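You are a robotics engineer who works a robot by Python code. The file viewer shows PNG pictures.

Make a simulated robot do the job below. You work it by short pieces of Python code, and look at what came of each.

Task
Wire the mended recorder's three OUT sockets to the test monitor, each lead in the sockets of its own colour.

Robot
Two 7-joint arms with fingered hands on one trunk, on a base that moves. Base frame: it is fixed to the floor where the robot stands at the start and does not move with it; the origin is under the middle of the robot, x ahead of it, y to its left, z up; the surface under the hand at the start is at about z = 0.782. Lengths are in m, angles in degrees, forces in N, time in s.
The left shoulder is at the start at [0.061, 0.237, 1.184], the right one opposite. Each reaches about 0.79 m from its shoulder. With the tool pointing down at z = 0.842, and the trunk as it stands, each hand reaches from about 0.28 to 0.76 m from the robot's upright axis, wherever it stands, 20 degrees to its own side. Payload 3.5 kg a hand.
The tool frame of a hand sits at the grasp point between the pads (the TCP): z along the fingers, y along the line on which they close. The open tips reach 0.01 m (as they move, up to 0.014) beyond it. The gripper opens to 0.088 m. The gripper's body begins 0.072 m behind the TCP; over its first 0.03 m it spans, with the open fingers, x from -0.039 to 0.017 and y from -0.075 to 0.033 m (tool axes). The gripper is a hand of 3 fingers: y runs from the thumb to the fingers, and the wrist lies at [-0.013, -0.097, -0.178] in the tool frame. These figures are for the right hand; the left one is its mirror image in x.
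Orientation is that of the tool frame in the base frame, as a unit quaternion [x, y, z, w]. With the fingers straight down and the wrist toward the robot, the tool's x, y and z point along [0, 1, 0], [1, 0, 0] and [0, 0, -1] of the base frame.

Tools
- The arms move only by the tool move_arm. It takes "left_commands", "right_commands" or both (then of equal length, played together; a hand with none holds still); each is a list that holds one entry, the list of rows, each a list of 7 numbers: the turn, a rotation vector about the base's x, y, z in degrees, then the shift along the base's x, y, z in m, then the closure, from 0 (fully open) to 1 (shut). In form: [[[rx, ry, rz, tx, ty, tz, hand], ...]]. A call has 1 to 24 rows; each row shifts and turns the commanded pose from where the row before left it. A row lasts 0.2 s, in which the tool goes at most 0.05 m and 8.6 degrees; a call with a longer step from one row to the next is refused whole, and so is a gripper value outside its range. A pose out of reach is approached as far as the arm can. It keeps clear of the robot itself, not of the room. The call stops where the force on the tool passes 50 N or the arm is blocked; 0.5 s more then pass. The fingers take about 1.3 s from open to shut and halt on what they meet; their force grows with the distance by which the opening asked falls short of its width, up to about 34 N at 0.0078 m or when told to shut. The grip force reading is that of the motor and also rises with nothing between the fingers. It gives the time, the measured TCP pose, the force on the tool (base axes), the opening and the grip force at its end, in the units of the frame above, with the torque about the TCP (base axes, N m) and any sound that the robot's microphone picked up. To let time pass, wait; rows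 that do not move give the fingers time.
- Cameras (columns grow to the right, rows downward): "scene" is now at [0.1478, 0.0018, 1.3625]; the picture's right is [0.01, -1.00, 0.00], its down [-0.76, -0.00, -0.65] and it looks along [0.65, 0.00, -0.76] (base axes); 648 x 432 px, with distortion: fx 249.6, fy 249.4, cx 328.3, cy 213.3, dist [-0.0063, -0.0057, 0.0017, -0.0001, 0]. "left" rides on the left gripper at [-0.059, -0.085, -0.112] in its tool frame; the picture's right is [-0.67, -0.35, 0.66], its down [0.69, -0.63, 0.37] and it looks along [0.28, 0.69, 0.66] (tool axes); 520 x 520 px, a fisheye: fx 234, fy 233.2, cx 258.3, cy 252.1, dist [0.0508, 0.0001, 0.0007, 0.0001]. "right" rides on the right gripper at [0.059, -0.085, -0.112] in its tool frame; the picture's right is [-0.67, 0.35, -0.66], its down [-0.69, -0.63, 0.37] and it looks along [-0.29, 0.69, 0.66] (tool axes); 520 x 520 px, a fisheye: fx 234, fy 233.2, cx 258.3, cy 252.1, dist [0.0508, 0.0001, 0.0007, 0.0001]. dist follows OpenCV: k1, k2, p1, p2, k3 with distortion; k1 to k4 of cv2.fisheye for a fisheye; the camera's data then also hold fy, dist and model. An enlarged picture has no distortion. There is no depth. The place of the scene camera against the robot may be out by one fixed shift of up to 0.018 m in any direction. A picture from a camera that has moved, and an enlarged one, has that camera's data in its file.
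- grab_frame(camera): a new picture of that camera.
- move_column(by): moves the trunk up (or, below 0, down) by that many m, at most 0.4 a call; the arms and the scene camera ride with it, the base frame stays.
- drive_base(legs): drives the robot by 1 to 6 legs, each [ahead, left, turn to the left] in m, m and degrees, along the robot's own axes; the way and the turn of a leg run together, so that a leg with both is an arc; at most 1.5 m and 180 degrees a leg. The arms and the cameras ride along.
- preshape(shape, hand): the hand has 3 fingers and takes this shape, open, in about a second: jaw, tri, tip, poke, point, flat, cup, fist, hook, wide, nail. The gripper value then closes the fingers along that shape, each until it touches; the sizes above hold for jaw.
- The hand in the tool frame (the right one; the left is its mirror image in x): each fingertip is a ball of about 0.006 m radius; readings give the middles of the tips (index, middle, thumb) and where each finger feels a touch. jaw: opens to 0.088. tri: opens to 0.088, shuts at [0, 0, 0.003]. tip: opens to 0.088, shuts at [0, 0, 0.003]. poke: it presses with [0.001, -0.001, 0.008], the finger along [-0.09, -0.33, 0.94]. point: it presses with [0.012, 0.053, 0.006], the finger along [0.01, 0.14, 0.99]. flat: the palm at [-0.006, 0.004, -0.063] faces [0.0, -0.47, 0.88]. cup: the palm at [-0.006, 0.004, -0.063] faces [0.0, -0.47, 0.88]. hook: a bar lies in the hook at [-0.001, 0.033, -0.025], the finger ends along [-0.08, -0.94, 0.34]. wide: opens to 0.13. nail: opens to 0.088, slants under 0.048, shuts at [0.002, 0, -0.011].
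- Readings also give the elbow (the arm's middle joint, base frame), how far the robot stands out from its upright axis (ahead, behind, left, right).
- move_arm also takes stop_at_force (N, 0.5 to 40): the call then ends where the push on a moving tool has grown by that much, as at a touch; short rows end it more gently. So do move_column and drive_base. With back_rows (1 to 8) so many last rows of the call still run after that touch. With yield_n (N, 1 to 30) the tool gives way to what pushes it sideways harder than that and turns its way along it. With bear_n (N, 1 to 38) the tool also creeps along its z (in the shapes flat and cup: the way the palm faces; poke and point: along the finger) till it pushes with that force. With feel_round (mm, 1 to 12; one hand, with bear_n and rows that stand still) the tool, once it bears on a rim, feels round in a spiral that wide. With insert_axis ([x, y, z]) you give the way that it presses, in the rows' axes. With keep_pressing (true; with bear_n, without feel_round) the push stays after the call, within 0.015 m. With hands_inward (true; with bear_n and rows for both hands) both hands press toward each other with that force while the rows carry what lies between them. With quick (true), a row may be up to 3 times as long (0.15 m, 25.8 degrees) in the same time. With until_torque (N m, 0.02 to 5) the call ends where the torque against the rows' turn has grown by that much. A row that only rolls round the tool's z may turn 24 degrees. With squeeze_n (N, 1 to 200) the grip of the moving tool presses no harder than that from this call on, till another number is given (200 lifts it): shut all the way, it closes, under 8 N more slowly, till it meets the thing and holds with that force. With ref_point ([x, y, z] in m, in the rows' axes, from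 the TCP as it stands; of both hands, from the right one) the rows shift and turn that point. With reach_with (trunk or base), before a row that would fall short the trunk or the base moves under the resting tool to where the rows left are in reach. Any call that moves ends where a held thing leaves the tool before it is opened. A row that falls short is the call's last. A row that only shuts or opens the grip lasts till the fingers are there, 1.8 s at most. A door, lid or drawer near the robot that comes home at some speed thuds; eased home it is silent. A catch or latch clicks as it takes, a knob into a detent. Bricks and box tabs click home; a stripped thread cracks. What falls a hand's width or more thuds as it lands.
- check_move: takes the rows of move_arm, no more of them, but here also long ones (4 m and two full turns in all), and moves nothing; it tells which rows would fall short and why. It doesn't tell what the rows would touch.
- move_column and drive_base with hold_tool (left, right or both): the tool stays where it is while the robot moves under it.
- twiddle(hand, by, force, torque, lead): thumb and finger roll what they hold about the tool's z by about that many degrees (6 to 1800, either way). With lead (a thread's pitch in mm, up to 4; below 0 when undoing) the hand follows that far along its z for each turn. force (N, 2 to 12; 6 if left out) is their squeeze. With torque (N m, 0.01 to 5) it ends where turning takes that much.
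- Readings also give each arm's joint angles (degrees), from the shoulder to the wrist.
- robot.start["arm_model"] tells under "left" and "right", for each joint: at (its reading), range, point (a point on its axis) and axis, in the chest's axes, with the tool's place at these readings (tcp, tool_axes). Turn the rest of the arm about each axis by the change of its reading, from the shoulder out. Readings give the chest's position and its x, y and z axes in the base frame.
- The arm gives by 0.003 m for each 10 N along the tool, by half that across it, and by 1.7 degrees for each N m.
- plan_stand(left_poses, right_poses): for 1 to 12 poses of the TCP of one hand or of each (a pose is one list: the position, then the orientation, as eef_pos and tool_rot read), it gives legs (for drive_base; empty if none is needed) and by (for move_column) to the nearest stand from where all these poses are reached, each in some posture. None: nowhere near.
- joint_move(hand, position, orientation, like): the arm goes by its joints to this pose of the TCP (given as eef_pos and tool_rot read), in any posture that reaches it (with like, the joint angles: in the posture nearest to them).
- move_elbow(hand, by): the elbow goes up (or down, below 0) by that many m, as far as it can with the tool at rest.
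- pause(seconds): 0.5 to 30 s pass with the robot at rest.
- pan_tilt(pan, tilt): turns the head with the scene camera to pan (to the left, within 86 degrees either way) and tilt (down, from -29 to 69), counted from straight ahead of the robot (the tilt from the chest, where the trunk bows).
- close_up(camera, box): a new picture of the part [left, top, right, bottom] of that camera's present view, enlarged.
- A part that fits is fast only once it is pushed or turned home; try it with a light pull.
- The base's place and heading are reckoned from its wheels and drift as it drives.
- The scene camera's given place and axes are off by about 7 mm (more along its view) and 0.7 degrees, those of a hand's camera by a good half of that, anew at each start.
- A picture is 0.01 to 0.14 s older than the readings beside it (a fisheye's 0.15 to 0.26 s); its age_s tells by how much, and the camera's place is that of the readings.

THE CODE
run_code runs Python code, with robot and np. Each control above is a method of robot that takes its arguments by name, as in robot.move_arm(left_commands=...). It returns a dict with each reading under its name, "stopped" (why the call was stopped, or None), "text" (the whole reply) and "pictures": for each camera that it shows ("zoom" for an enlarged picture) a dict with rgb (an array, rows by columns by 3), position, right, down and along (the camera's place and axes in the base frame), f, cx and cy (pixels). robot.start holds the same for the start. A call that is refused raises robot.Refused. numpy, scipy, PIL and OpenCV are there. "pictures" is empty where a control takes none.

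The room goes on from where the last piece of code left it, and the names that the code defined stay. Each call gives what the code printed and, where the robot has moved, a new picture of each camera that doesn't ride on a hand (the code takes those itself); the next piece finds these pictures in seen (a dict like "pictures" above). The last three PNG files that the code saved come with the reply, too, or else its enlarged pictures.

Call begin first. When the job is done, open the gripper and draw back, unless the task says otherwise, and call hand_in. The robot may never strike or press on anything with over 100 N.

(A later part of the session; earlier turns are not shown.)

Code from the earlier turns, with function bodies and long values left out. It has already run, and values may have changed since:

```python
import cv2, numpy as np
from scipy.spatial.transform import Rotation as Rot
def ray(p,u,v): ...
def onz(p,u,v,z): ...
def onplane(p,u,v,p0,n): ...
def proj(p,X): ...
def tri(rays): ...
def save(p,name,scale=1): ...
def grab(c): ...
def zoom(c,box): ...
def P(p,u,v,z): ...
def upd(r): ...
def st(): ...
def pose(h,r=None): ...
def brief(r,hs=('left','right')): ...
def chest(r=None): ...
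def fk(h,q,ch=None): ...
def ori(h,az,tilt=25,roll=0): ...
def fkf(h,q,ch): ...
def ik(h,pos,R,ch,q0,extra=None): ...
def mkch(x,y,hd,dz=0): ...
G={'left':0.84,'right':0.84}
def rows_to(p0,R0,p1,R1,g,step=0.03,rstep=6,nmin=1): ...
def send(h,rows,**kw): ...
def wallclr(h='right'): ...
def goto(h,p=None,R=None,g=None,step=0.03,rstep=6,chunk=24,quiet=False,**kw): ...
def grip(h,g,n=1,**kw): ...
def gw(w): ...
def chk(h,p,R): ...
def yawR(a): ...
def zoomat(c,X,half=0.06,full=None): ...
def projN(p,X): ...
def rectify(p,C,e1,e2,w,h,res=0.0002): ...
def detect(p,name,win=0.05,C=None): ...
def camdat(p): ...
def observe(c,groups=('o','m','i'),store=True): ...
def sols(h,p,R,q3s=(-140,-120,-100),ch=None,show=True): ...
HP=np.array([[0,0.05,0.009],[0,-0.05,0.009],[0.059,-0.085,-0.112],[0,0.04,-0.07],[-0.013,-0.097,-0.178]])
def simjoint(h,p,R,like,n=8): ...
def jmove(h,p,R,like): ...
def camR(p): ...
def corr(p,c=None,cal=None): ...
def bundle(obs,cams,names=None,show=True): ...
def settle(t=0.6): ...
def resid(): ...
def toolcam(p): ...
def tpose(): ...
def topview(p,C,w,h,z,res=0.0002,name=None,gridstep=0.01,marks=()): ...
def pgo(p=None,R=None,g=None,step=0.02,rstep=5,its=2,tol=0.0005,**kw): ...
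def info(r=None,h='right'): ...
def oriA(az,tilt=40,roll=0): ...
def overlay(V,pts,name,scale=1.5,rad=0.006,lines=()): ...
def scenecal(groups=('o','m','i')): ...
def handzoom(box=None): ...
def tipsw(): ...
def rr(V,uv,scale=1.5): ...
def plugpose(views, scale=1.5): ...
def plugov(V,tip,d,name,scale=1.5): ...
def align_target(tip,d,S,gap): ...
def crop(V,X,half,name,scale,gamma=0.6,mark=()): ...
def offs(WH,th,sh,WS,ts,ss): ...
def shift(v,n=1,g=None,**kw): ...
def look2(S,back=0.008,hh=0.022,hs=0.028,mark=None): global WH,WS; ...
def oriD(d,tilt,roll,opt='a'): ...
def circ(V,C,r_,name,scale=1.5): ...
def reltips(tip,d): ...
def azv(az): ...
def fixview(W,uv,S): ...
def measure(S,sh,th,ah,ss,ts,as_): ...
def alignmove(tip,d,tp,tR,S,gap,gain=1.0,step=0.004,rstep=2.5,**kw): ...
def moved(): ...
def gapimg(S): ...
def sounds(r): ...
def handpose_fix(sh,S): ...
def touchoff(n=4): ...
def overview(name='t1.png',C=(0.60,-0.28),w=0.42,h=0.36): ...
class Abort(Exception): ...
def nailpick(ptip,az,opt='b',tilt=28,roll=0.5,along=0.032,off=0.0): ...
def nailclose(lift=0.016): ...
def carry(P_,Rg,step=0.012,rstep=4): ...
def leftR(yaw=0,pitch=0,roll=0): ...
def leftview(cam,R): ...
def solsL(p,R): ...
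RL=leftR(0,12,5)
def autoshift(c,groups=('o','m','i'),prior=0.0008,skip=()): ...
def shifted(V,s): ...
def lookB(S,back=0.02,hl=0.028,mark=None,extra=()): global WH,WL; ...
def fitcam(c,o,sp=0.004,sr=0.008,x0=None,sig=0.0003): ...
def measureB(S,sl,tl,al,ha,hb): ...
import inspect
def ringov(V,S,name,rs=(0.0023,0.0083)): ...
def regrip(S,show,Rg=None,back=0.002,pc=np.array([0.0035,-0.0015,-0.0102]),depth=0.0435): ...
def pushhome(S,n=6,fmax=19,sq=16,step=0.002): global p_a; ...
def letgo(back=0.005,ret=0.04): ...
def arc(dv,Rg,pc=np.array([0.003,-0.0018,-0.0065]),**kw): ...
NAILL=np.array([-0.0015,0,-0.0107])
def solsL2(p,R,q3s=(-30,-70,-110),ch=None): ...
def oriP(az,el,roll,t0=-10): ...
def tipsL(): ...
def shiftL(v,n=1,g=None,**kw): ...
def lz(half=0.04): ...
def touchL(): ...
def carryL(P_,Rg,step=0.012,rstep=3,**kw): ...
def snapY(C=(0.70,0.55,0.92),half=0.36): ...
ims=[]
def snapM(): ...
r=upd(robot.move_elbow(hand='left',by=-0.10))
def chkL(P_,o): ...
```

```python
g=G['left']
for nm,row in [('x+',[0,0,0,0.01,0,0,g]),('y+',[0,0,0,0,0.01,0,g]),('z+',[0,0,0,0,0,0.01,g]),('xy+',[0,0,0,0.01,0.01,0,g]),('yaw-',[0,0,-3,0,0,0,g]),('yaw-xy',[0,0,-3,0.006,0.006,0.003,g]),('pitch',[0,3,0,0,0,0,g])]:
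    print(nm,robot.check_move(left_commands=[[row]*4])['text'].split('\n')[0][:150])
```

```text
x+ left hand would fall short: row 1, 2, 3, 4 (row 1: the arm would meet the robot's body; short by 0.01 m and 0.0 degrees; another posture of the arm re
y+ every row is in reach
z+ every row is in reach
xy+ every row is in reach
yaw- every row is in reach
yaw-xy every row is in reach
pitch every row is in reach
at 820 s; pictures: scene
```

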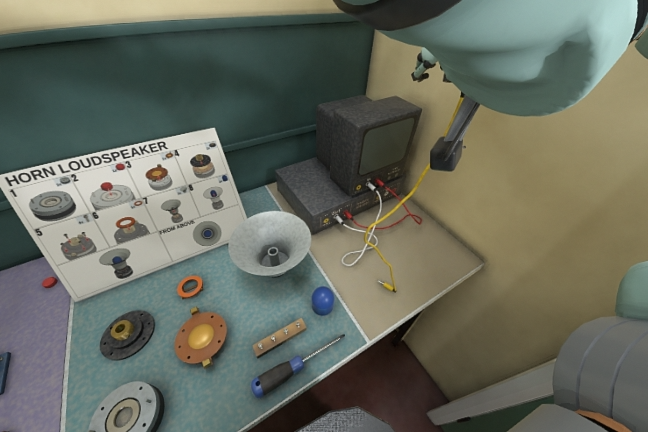

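```python
carryL([0.535,-0.145,1.27],oriP(330,74,0),step=0.008)
r=upd(robot.move_elbow(hand='left',by=-0.10));print(r['stopped'],r['left_elbow'],r['left_joint angles']);settle();touchL()
for P_,o in [([0.55,-0.13,1.15],(340,50,0)),([0.55,-0.12,1.05],(350,35,0)),([0.55,-0.12,0.95],(370,15,0)),([0.52,-0.115,0.85],(390,0,10)),([0.48,-0.115,0.797],(400,-10,0)),([0.48,-0.115,0.797],(400,-10,15)),([0.48,-0.115,0.797],(420,-10,15)),([0.48,-0.115,0.797],(440,-15,20))]:
    chkL(P_,o)
    R_=oriP(*o);q,ep,er,pts=ik('left',np.array(P_)-R_.apply(NAILL),R_,chest(),np.array([90,0,-90,70,50,-50,80.]),extra=lambda q,pts:[(q[2]+90)*0.004]);print('    ',q.round().astype(int),round(ep,3),pts[3].round(2))
```

```text
err [ 0. -1.  2.] 0.4 w 0.0067 g 4.1 elb [0.4156, 0.2881, 1.4238] q [148.9, 20.7, -97.7, 89.3, 69.9, -17.3, 15.3] []
None [0.4963, 0.2946, 1.3302] [124.2, 17.3, -67.2, 88.9, 76.4, -47.8, -3.9]
touch [ 0.2 -3.6  0.7] [0.  4.3 1.2] w 0.0055 g 4.0 F [0.15, -0.03, -0.04] q [124.2, 17.4, -67.3, 89.0, 76.2, -47.6, -3.8]
[0.55, -0.13, 1.15] (340, 50, 0) 5 every row is in reach
     [131  16 -89  86  96 -35   3] 0.0 [0.48 0.27 1.35]
[0.55, -0.12, 1.05] (350, 35, 0) 8 every row is in reach
     [119  10 -90  83  94 -41  15] 0.0 [0.51 0.26 1.28]
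[0.55, -0.12, 0.95] (370, 15, 0) 12 every row is in reach
     [105   3 -90  74  92 -45  33] 0.0 [0.52 0.25 1.2 ]
[0.52, -0.115, 0.85] (390, 0, 10) 17 every row is in reach
     [ 91  -5 -90  65  89 -53  54] 0.0 [0.5  0.24 1.11]
[0.48, -0.115, 0.797] (400, -10, 0) 18 every row is in reach
     [ 74  -2 -90  75  51 -45  82] 0.0 [0.49 0.28 1.04]
[0.48, -0.115, 0.797] (400, -10, 15) 19 every row is in reach
     [ 80  -7 -90  63  85 -51  63] 0.0 [0.48 0.24 1.06]
[0.48, -0.115, 0.797] (420, -10, 15) 21 every row is in reach
     [ 79  -7 -90  70  68 -58  99] 0.0 [0.48 0.25 1.06]
[0.48, -0.115, 0.797] (440, -15, 20) 24 every row is in reach
     [ 77  -6 -90  73  64 -63 124] 0.0 [0.48 0.25 1.05]
at 824 s; pictures: scene
```

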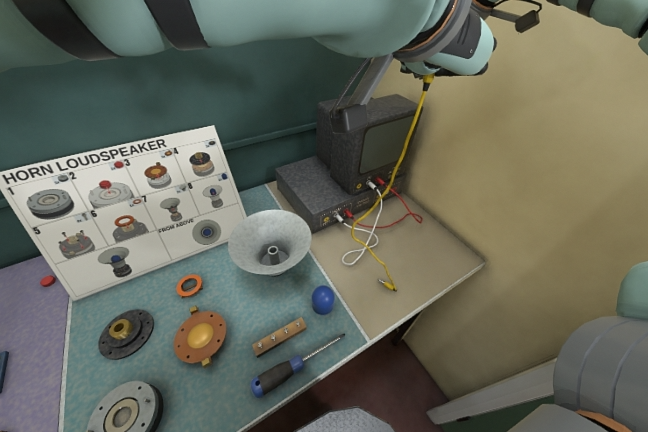

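```python
for P_,o in [([0.55,-0.12,1.20],(360,45,10)),([0.55,-0.115,1.17],(380,30,15)),([0.55,-0.11,1.14],(400,20,20)),([0.55,-0.11,1.10],(420,10,25)),([0.54,-0.11,1.05],(435,5,25)),([0.53,-0.11,1.0],(445,0,25)),([0.52,-0.11,0.92],(450,-5,25))]:
    chkL(P_,o)
    R_=oriP(*o);q,ep,er,pts=ik('left',np.array(P_)-R_.apply(NAILL),R_,chest(),np.array([110,0,-80,70,80,-60,60.]),extra=lambda q,pts:[(q[2]+75)*0.004]);print('    ',q.round().astype(int),round(ep,3),pts[3].round(2))
```

```text
[0.55, -0.12, 1.2] (360, 45, 10) 9 every row is in reach
     [133   8 -75  72 106 -78  30] 0.0 [0.46 0.23 1.34]
[0.55, -0.115, 1.17] (380, 30, 15) 13 left hand would fall short: row 9, 10, 11, 12, 13 (row 9: the arm would meet the robot's body; short by 0.005 m and 3.0 degrees; the last pose is in reach with the trunk moved by 0.15 m; with reach_with the robot looks for a place
     [132  -1 -75  56 121 -93  47] 0.0 [0.45 0.2  1.32]
[0.55, -0.11, 1.14] (400, 20, 20) 17 left hand would fall short: row 10, 11, 12, 13, 14, 15, 16, 17 (row 10: the arm would meet the robot's body; short by 0.008 m and 6.0 degrees; no clear posture reaches the last pose from here; it does with the base 0.0 m ahead and
     [ 130   -6  -75   46  129 -103   66] 0.0 [0.44 0.18 1.3 ]
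[0.55, -0.11, 1.1] (420, 10, 25) 21 left hand would fall short: row 11, 12, 13, 14, 15, 16, 17, 18, 19, 20, 21 (row 11: the arm would meet the robot's body; short by 0.009 m and 6.0 degrees; no clear posture reaches the last pose from here; it does with the base 0.0
     [ 124   -7  -75   44  132 -104   86] 0.0 [0.46 0.18 1.27]
[0.54, -0.11, 1.05] (435, 5, 25) 23 left hand would fall short: row 14, 15, 16, 17, 18, 19, 20, 21, 22, 23 (row 14: the arm would meet the robot's body; short by 0.009 m and 6.0 degrees; the last pose is in reach with the trunk moved by 0.05 m; with reach_with the r
     [116  -4 -75  57 122 -98 107] 0.0 [0.48 0.2  1.24]
[0.53, -0.11, 1.0] (445, 0, 25) 24 every row is in reach
     [107  -3 -75  66 110 -94 123] 0.0 [0.5  0.22 1.2 ]
[0.52, -0.11, 0.92] (450, -5, 25) 24 every row is in reach
     [ 91  -5 -75  71  92 -90 130] 0.0 [0.5  0.24 1.12]
at 824 s; pictures: scene
```

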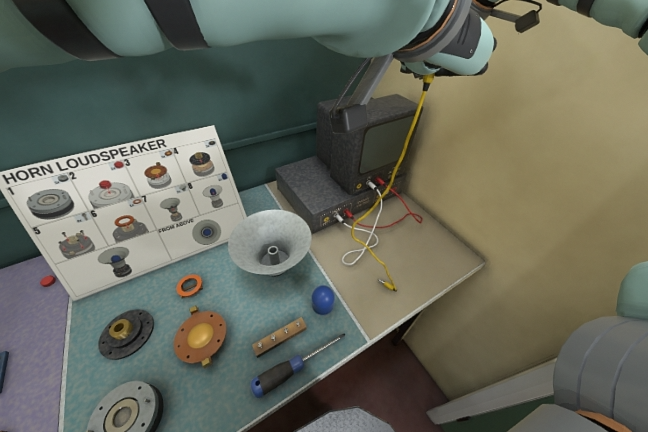

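```python
from scipy.spatial.transform import Slerp
p0,R0=pose('left');P0=p0+R0.apply(NAILL);P1=np.array([0.53,-0.11,1.0]);R1=oriP(445,0,25)
sl=Slerp([0,1],Rot.concatenate([R0,R1]))
ims=[];hs=[]
def snapM():
    settle();V2=zoomat('right',np.array([0.49,-0.16,0.86]),0.24);ims.append(V2['rgb']);hs.append(lz()['rgb'][::2,::2]);touchL()
for s_ in (0.25,0.5,0.75):
    carryL(P0+(P1-P0)*s_,sl(s_),step=0.008,rstep=3);snapM()
save(np.hstack(ims),'t1.png');save(np.hstack(hs),'t2.png')
```

```text
err [ 0. -1.  2.] 0.3 w 0.0058 g 4.2 elb [0.4888, 0.2642, 1.3169] q [123.0, 10.7, -70.8, 89.8, 73.2, -69.8, 44.5] []
touch [ 1.  -3.6 -0.5] [-0.5  3.9  1.9] w 0.0058 g 4.3 F [0.23, 0.04, 0.17] q [123.0, 10.7, -70.8, 89.8, 73.2, -69.8, 44.5]
err [-0.  1. -0.] 0.2 w 0.0058 g 4.1 elb [0.4849, 0.2338, 1.301] q [122.4, 4.4, -74.6, 83.3, 86.4, -83.5, 77.8] []
touch [ 0.8 -3.2 -2. ] [-0.5  4.2  0.6] w 0.0058 g 4.1 F [-0.04, 0.12, -0.36] q [122.4, 4.4, -74.6, 83.3, 86.5, -83.6, 77.8]
err [ 1. -2. -0.] 0.5 w 0.0062 g 3.8 elb [0.4854, 0.2211, 1.265] q [116.8, -1.2, -76.3, 73.0, 100.7, -90.4, 101.4] []
touch [-0.5 -3.3 -0.7] [-1.1  4.4  0.1] w 0.0062 g 4.4 F [-0.16, -0.24, -0.14] q [116.8, -1.2, -76.3, 73.0, 100.7, -90.4, 101.4]
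at 836 s; pictures: scene, t1.png, t2.png
```

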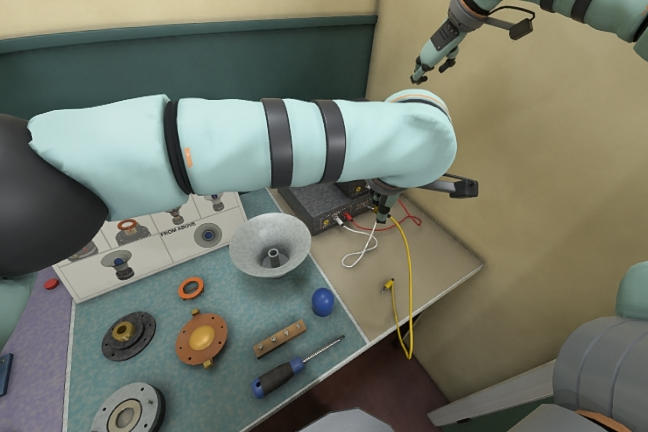

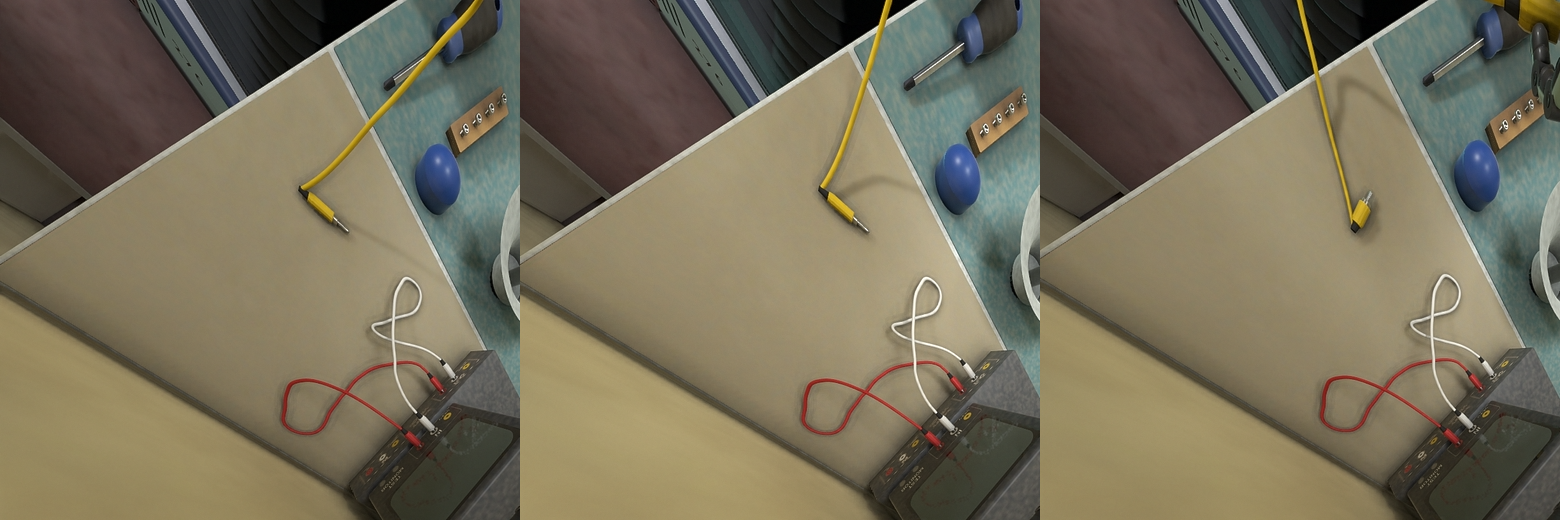

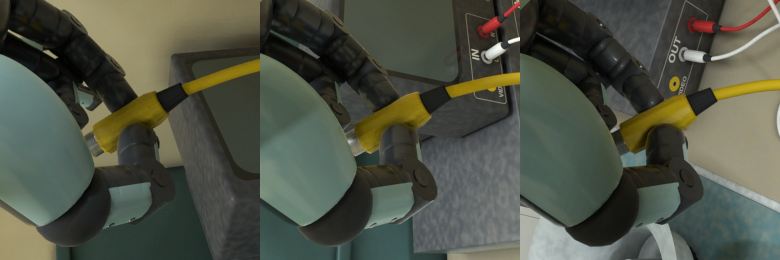

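```python
ims=[];hs=[];sc=[]
for P_,o in [([0.535,-0.11,1.01],(445,2,25)),([0.535,-0.11,0.97],(470,-5,25))]:
    chkL(P_,o);carryL(P_,oriP(*o),step=0.008,rstep=3);snapM();sc.append(zoomat('scene',np.array([0.48,-0.22,0.82]),0.33)['rgb'])
save(np.hstack(ims),'t1.png');save(np.hstack(hs),'t2.png');save(np.hstack(sc),'t3.png')
```

```text
[0.535, -0.11, 1.01] (445, 2, 25) 6 every row is in reach
err [-0. -1. -0.] 0.4 w 0.0062 g 4.3 elb [0.4847, 0.2144, 1.2355] q [112.3, -4.1, -81.9, 62.1, 117.5, -89.4, 118.6] []
touch [-0.2 -3.7 -0.8] [-0.5  4.8  0.1] w 0.0062 g 3.9 F [-0.57, 0.14, -0.24] q [112.3, -3.9, -81.9, 62.3, 117.5, -89.4, 118.7]
[0.535, -0.11, 0.97] (470, -5, 25) 5 every row is in reach
err [-1.  0. -0.] 0.6 w 0.0058 g 3.8 elb [0.4863, 0.2134, 1.2417] q [114.2, -3.3, -92.2, 70.2, 111.9, -76.7, 148.2] []
touch [ 0.2 -4.  -0.6] [-1.8  4.5  0.7] w 0.0058 g 4.7 F [-0.02, -0.11, 0.0] q [114.2, -3.3, -92.2, 70.2, 111.9, -76.7, 148.2]
at 844 s; pictures: scene, t1.png, t2.png, t3.png
```

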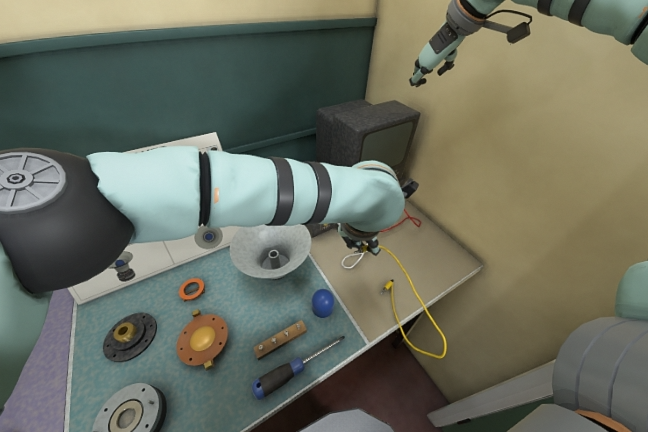

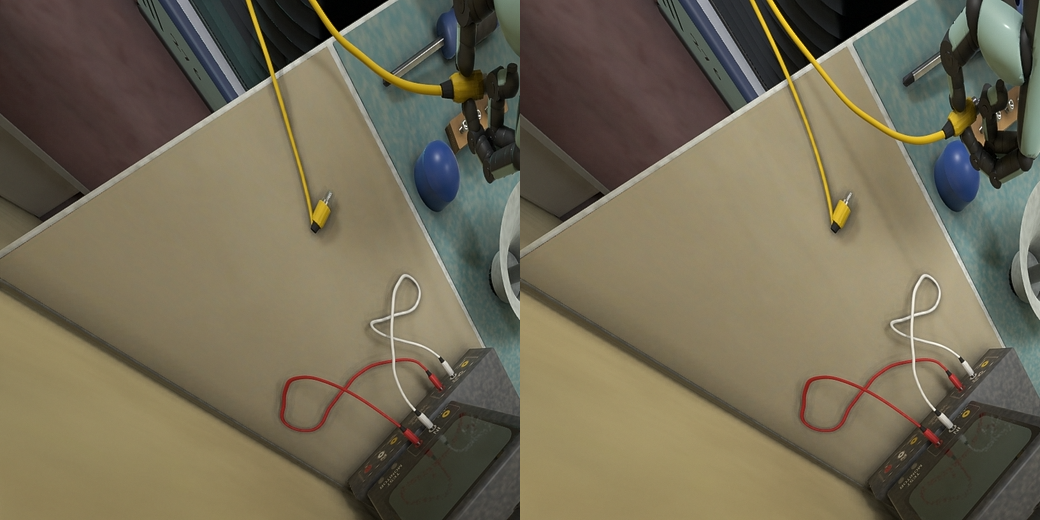

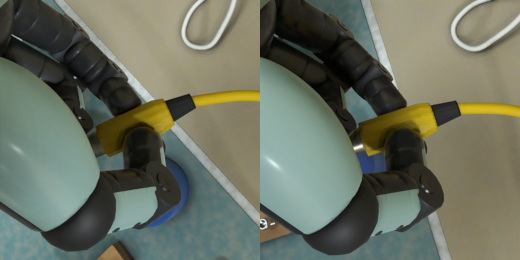

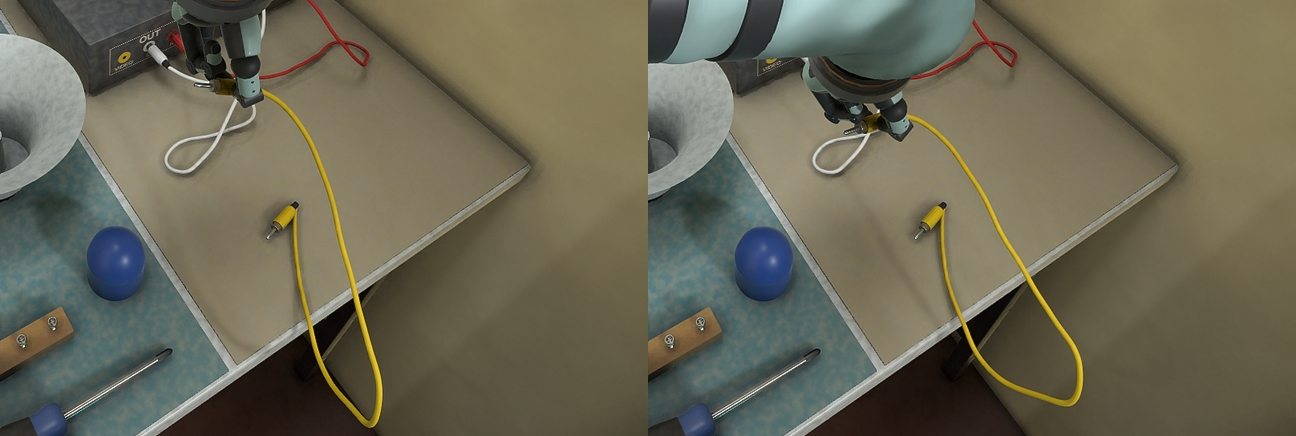

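```python
V=zoomat('scene',np.array([0.50,-0.2,0.785]),0.33)
topview(V,(0.48,-0.2),0.46,0.40,0.786,0.0005,'t1.png',0.02)
V=zoomat('right',np.array([0.50,-0.2,0.785]),0.28)
topview(V,(0.48,-0.2),0.46,0.40,0.786,0.0005,'t2.png',0.02)
for P_,o in [([0.53,-0.235,0.80],(380,-5,0)),([0.53,-0.235,0.80],(380,-5,20)),([0.50,-0.235,0.80],(370,-5,25)),([0.55,-0.115,0.795],(375,-5,0)),([0.48,-0.10,0.795],(375,-5,0))]:
    chkL(P_,o)
```

```text
[0.53, -0.235, 0.8] (380, -5, 0) 16 left hand would fall short: row 8, 9, 10, 11, 12, 13, 14, 15, 16 (row 8: the arm would meet the robot's body; short by 0.011 m and 5.0 degrees; no clear posture reaches the last pose from here; it does with the base -0.071 m ahead
[0.53, -0.235, 0.8] (380, -5, 20) 15 left hand would fall short: row 5, 6, 7, 8, 9, 10, 11, 12, 13, 14, 15 (row 5: the arm would meet the robot's body; short by 0.014 m and 6.0 degrees; no clear posture reaches the last pose from here; it does with the base 0.0 m ahe
[0.5, -0.235, 0.8] (370, -5, 25) 17 left hand would fall short: row 5, 6, 7, 8, 9, 10, 11, 12, 13, 14, 15, 16, 17 (row 5: the arm would meet the robot's body; short by 0.006 m and 3.0 degrees; no clear posture reaches the last pose from here; it does with the base 0
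[0.55, -0.115, 0.795] (375, -5, 0) 16 every row is in reach
[0.48, -0.1, 0.795] (375, -5, 0) 16 every row is in reach
at 844 s; pictures: scene, t1.png, t2.png
```

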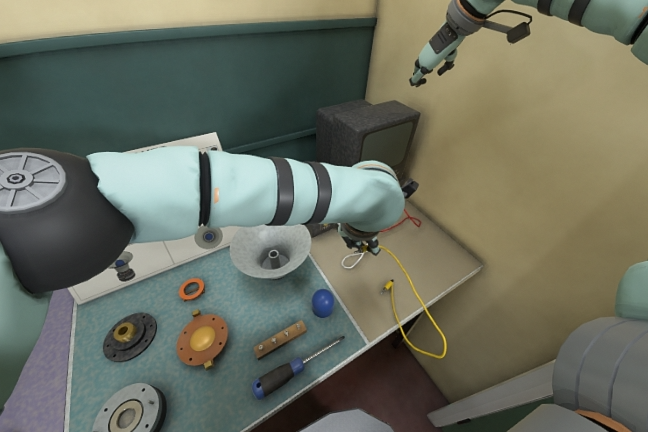

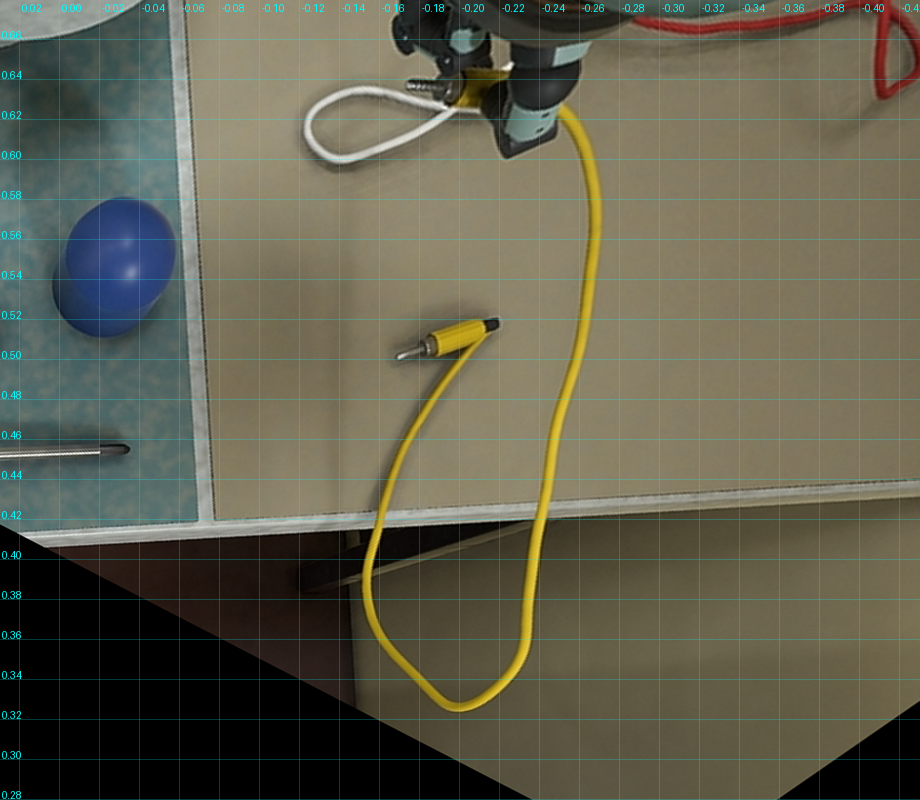

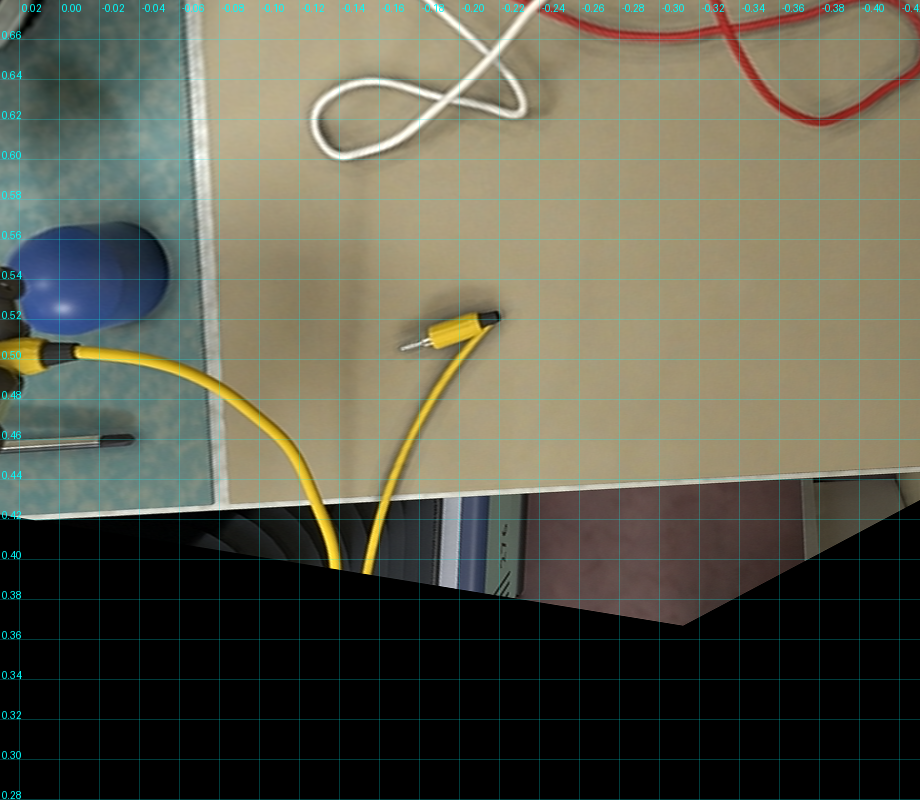

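```python
ims=[];hs=[];sc=[]
for P_,o in [([0.545,-0.118,0.94],(425,-3,22)),([0.55,-0.127,0.885],(390,0,18)),([0.55,-0.13,0.835],(375,0,15))]:
    chkL(P_,o);carryL(P_,oriP(*o),step=0.008,rstep=3,stop_at_force=5);snapM();sc.append(zoomat('scene',np.array([0.48,-0.16,0.82]),0.33)['rgb'])
save(np.hstack(ims),'t1.png');save(np.hstack(hs),'t2.png');save(np.hstack(sc[1:]),'t3.png')
```

```text
[0.545, -0.118, 0.94] (425, -3, 22) 8 every row is in reach
err [ 0. -3.  3.] 0.5 w 0.0054 g 3.6 elb [0.4947, 0.2218, 1.1806] q [101.4, -5.2, -84.2, 59.8, 105.3, -72.3, 90.9] []
touch [ 0.9 -4.3 -0.1] [-0.4  5.5  0.1] w 0.0054 g 4.5 F [0.01, 0.05, -0.13] q [101.4, -5.2, -84.2, 59.9, 105.2, -72.3, 91.0]
[0.55, -0.127, 0.885] (390, 0, 18) 6 every row is in reach
err [ 2.  3. -2.] 0.4 w 0.0061 g 4.4 elb [0.4727, 0.2024, 1.135] q [94.4, -12.9, -84.1, 43.2, 108.9, -65.6, 38.3] []
touch [-0.1 -3.8 -2. ] [-0.4  3.6  0.8] w 0.0064 g 3.9 F [-0.07, -0.13, -0.46] q [94.4, -12.9, -84.1, 43.3, 108.8, -65.6, 38.4]
[0.55, -0.13, 0.835] (375, 0, 15) 3 left hand would fall short: row 1, 2, 3 (row 1: the arm would meet the robot's body; short by 0.012 m and 4.0 degrees; the last pose is in reach with the trunk moved by -0.1 m; with reach_with the robot looks for a place from whic
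err [ 1.  5. 47.] 14.1 w 0.0064 g 4.2 elb [0.4693, 0.2026, 1.1304] q [93.9, -13.7, -83.7, 41.6, 109.1, -65.9, 36.3] []
touch [ 0.5 -4.  -1.8] [0.3 5.1 0.5] w 0.0064 g 3.7 F [0.19, -0.32, 0.09] q [93.9, -13.7, -83.7, 41.7, 109.1, -65.8, 36.3]
at 853 s; pictures: scene, t1.png, t2.png, t3.png
```

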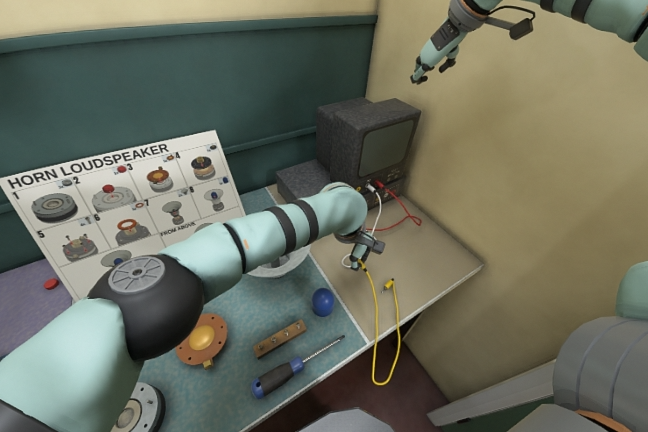

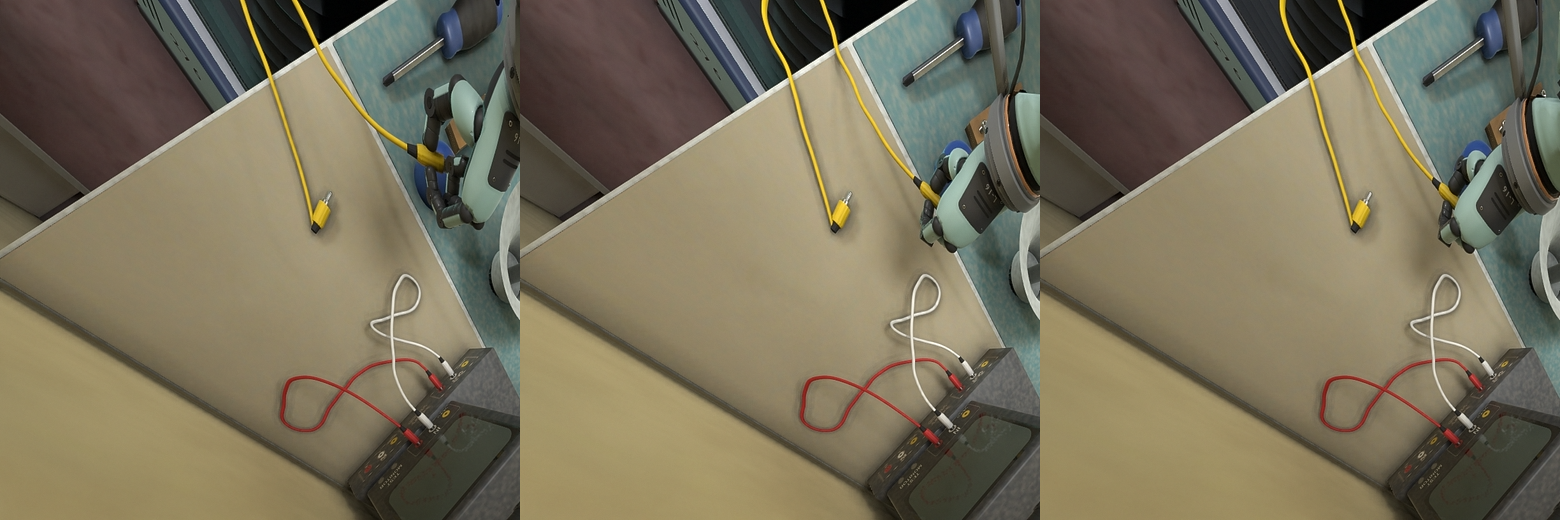

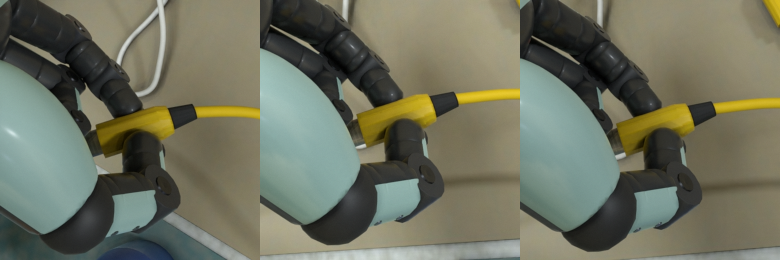

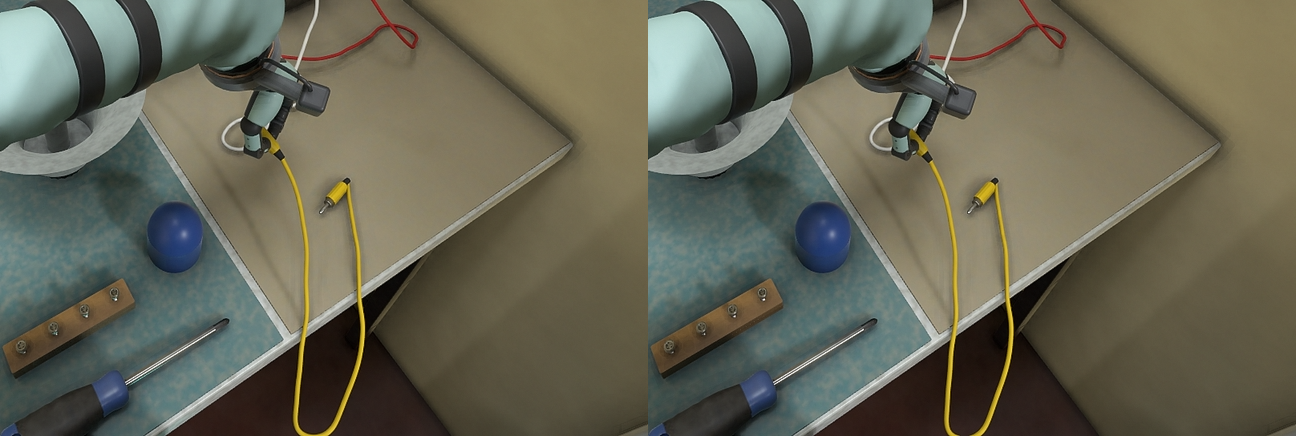

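```python
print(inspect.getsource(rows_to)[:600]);print(HP)
for P_,o in [([0.55,-0.125,0.86],(380,-3,6)),([0.545,-0.125,0.795],(375,-5,5)),([0.545,-0.125,0.795],(375,-5,0)),([0.54,-0.125,0.795],(380,-5,5)),([0.535,-0.125,0.795],(380,0,6)),([0.55,-0.122,0.795],(380,0,3))]:
    chkL(P_,o)
    R_=oriP(*o);q,ep,er,pts=ik('left',np.array(P_)-R_.apply(NAILL),R_,chest(),np.array(st()['left_joint angles'],float),extra=lambda q,pts:[(q[2]+85)*0.004]);print('    ',q.round().astype(int),round(ep,3),pts[3].round(2),pts[6].round(3))
Vs=zoomat('scene',np.array([0.535,-0.02,0.81]),0.08);Vr=zoomat('left',np.array([0.535,-0.02,0.81]),0.08);save(Vs['rgb'],'t1.png');save(Vr['rgb'],'t2.png')
```

```text
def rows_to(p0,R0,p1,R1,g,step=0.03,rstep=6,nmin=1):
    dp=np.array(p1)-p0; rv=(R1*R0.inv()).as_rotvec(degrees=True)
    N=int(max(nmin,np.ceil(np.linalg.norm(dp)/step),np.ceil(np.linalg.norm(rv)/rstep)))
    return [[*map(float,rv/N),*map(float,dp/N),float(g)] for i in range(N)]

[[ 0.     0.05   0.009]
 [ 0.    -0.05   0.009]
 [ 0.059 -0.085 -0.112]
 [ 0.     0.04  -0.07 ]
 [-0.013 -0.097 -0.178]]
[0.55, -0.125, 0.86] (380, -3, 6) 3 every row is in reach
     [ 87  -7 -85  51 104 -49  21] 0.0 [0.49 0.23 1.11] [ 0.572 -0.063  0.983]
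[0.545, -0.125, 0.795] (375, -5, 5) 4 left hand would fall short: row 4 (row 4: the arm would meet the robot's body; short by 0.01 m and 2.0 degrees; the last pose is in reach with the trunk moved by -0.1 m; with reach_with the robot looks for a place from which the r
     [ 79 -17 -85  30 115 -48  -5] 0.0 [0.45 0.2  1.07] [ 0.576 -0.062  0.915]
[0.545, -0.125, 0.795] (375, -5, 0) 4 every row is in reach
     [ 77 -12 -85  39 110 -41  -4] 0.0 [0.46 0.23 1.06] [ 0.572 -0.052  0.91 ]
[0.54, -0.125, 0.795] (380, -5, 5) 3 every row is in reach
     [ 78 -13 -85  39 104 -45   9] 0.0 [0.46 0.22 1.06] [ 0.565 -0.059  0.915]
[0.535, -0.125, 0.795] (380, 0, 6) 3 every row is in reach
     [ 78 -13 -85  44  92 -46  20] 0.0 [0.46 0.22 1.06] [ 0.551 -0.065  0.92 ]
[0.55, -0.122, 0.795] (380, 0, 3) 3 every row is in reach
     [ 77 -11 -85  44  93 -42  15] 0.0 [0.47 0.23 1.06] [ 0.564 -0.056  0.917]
at 853 s; pictures: scene, t1.png, t2.png
```

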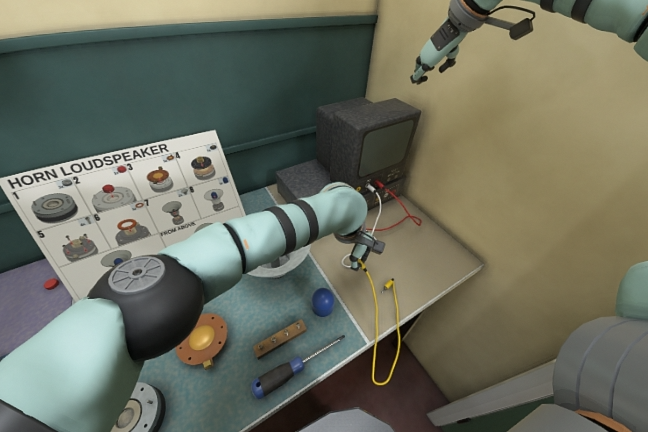

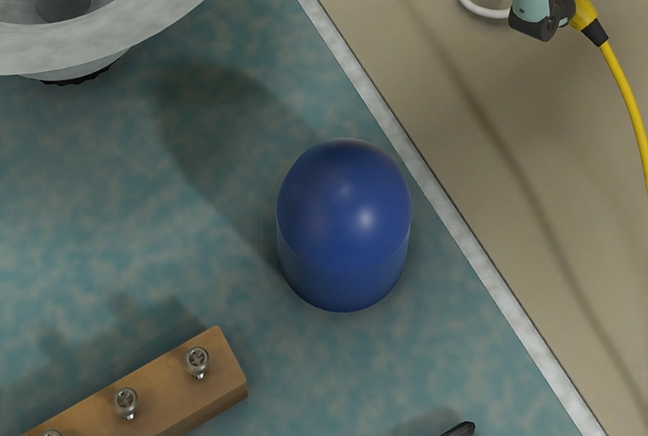

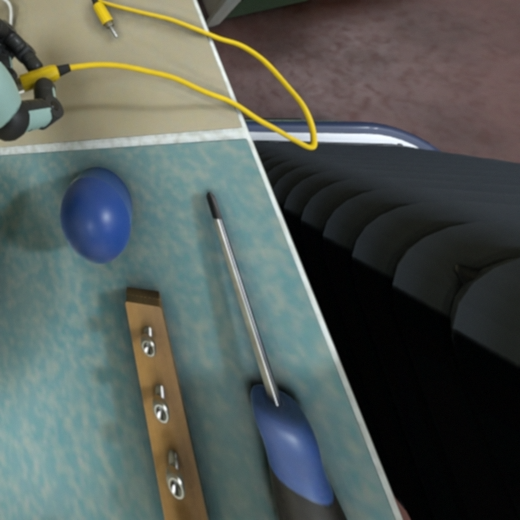

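```python
carryL([0.548,-0.124,0.86],oriP(380,-2,4),step=0.008,rstep=3,stop_at_force=4)
carryL([0.547,-0.124,0.815],oriP(380,-2,3),step=0.006,rstep=3,stop_at_force=3);settle()
a=zoomat('scene',np.array([0.54,-0.09,0.82]),0.16)['rgb']
chkL([0.547,-0.124,0.787],(380,-2,3))
r=shiftL([0,0,-0.03],15,stop_at_force=2);print(r['stopped']);settle();print(tipsL().round(4).tolist(),st().get('left_touch'));touchL()
b=zoomat('scene',np.array([0.54,-0.09,0.82]),0.16)['rgb'];save(np.hstack([a,b]),'t1.png');save(lz(0.07)['rgb'],'t2.png')
```

```text
err [-0.  1. -0.] 0.4 w 0.0058 g 4.2 elb [0.4918, 0.2466, 1.1033] q [85.7, -5.4, -84.1, 56.0, 96.9, -47.8, 25.6] []
err [-0. -1. -1.] 0.2 w 0.0058 g 4.2 elb [0.4749, 0.2355, 1.0758] q [79.9, -9.4, -84.9, 48.4, 94.5, -43.7, 18.9] []
[0.547, -0.124, 0.787] (380, -2, 3) 1 every row is in reach
stopped in row 14 (left hand): the force on the tool changed by as much as was asked; the commanded pose now lies on the row's line, as far along as the tool got
[[0.5482, -0.131, 0.7897], [0.562, -0.1176, 0.8237], [0.5417, -0.1121, 0.7921]] [[-0.0028, 0.0049, -0.011], None, [-0.0029, -0.007, -0.0105]]
touch [ 0.6 -2.5 -0.6] [0.4 5.7 1.3] w 0.0059 g 4.0 F [0.66, -0.05, -0.01] q [76.6, -12.3, -84.2, 42.1, 94.9, -42.5, 12.8]
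at 862 s; pictures: scene, t1.png, t2.png
```

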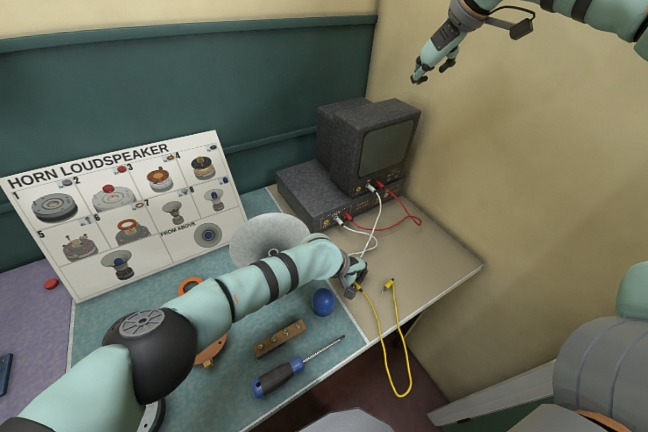

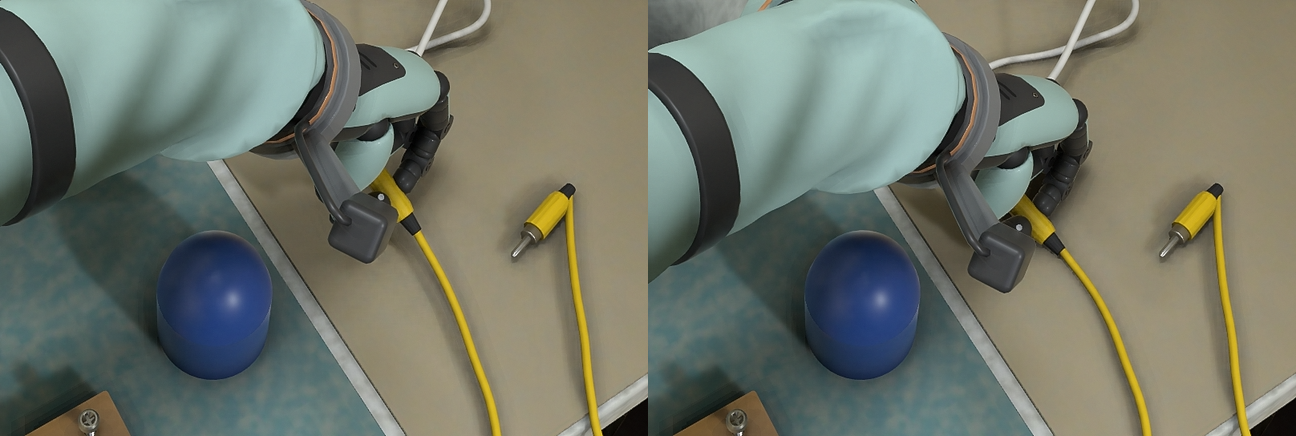

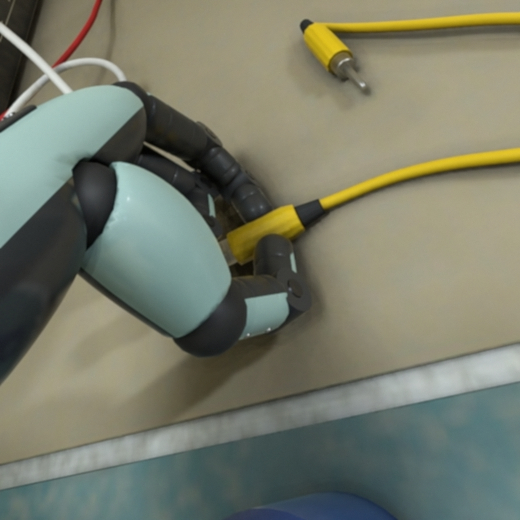

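```python
grip('left',gw(0.0165),squeeze_n=5);settle(1.5);a=lz(0.07)['rgb'];touchL()
grip('left',gw(0.021));settle(1.5);b=lz(0.07)['rgb'];touchL()
save(np.hstack([a,b]),'t1.png')
```

```text
touch None w 0.0166 g 0.1 F [-0.01, 0.08, 0.02] q [76.6, -12.3, -84.2, 42.1, 94.9, -42.5, 12.8]
touch None w 0.0201 g 0.1 F [-0.23, -0.03, -0.03] q [76.6, -12.3, -84.2, 42.1, 94.9, -42.5, 12.8]
at 866 s; pictures: scene, t1.png
```

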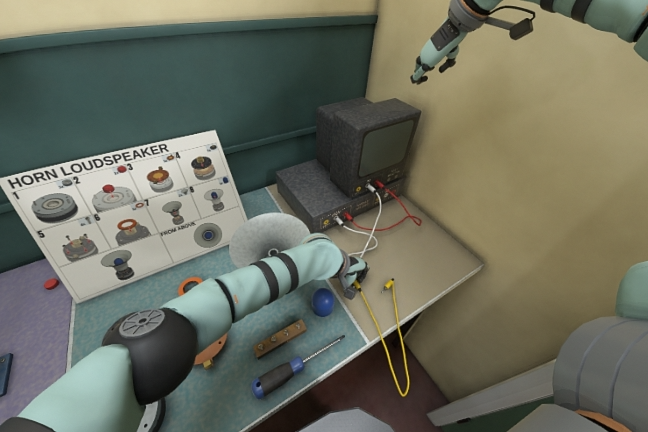

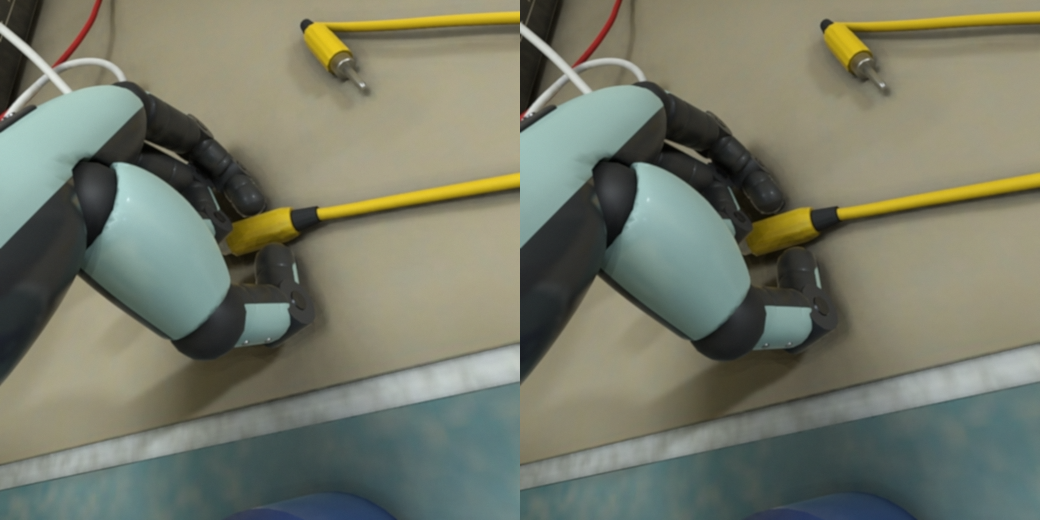

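```python
r=shiftL([0,0,0.05],5,stop_at_force=3);print(r['stopped'])
r=goto('left',[0.555,-0.10,0.97],oriP(370,15,0),step=0.02,rstep=4)
q=simjoint('left',[0.70,0.05,1.14],RL,[104,38,-85,113,35,-67,29],n=6)
overview('t1.png',C=(0.50,-0.2),w=0.40,h=0.40)
```

```text
None
left at [ 0.5546 -0.0992  0.969 ] err [-0.0004  0.0008 -0.001 ] 0.55 F [-0.5, -0.1, -0.1] w 0.0201 g 0.3 elb [0.5241, 0.2852, 1.2018] q [101.2, 8.0, -83.3, 80.4, 89.5, -52.3, 35.4]
target [104.  38. -85. 113.  33. -67.  29.] 0.0 0.0
 tcp [ 0.552 -0.099  0.971] cam [ 0.47  -0.026  1.077] wr [ 0.533 -0.002  1.149] elb [0.526 0.28  1.199]
 tcp [ 0.597 -0.067  0.989] cam [0.495 0.008 1.074] wr [0.539 0.026 1.16 ] elb [0.534 0.309 1.211]
 tcp [ 0.636 -0.036  1.015] cam [0.52  0.043 1.075] wr [0.542 0.055 1.17 ] elb [0.539 0.338 1.223]
 tcp [ 0.668 -0.006  1.051] cam [0.544 0.076 1.083] wr [0.541 0.085 1.18 ] elb [0.541 0.367 1.235]
 tcp [0.69  0.023 1.093] cam [0.564 0.109 1.095] wr [0.537 0.115 1.19 ] elb [0.54  0.397 1.246]
 tcp [0.7  0.05 1.14] cam [0.58  0.14  1.113] wr [0.53  0.145 1.198] elb [0.535 0.426 1.257]
at 871 s; pictures: scene, t1.png
```

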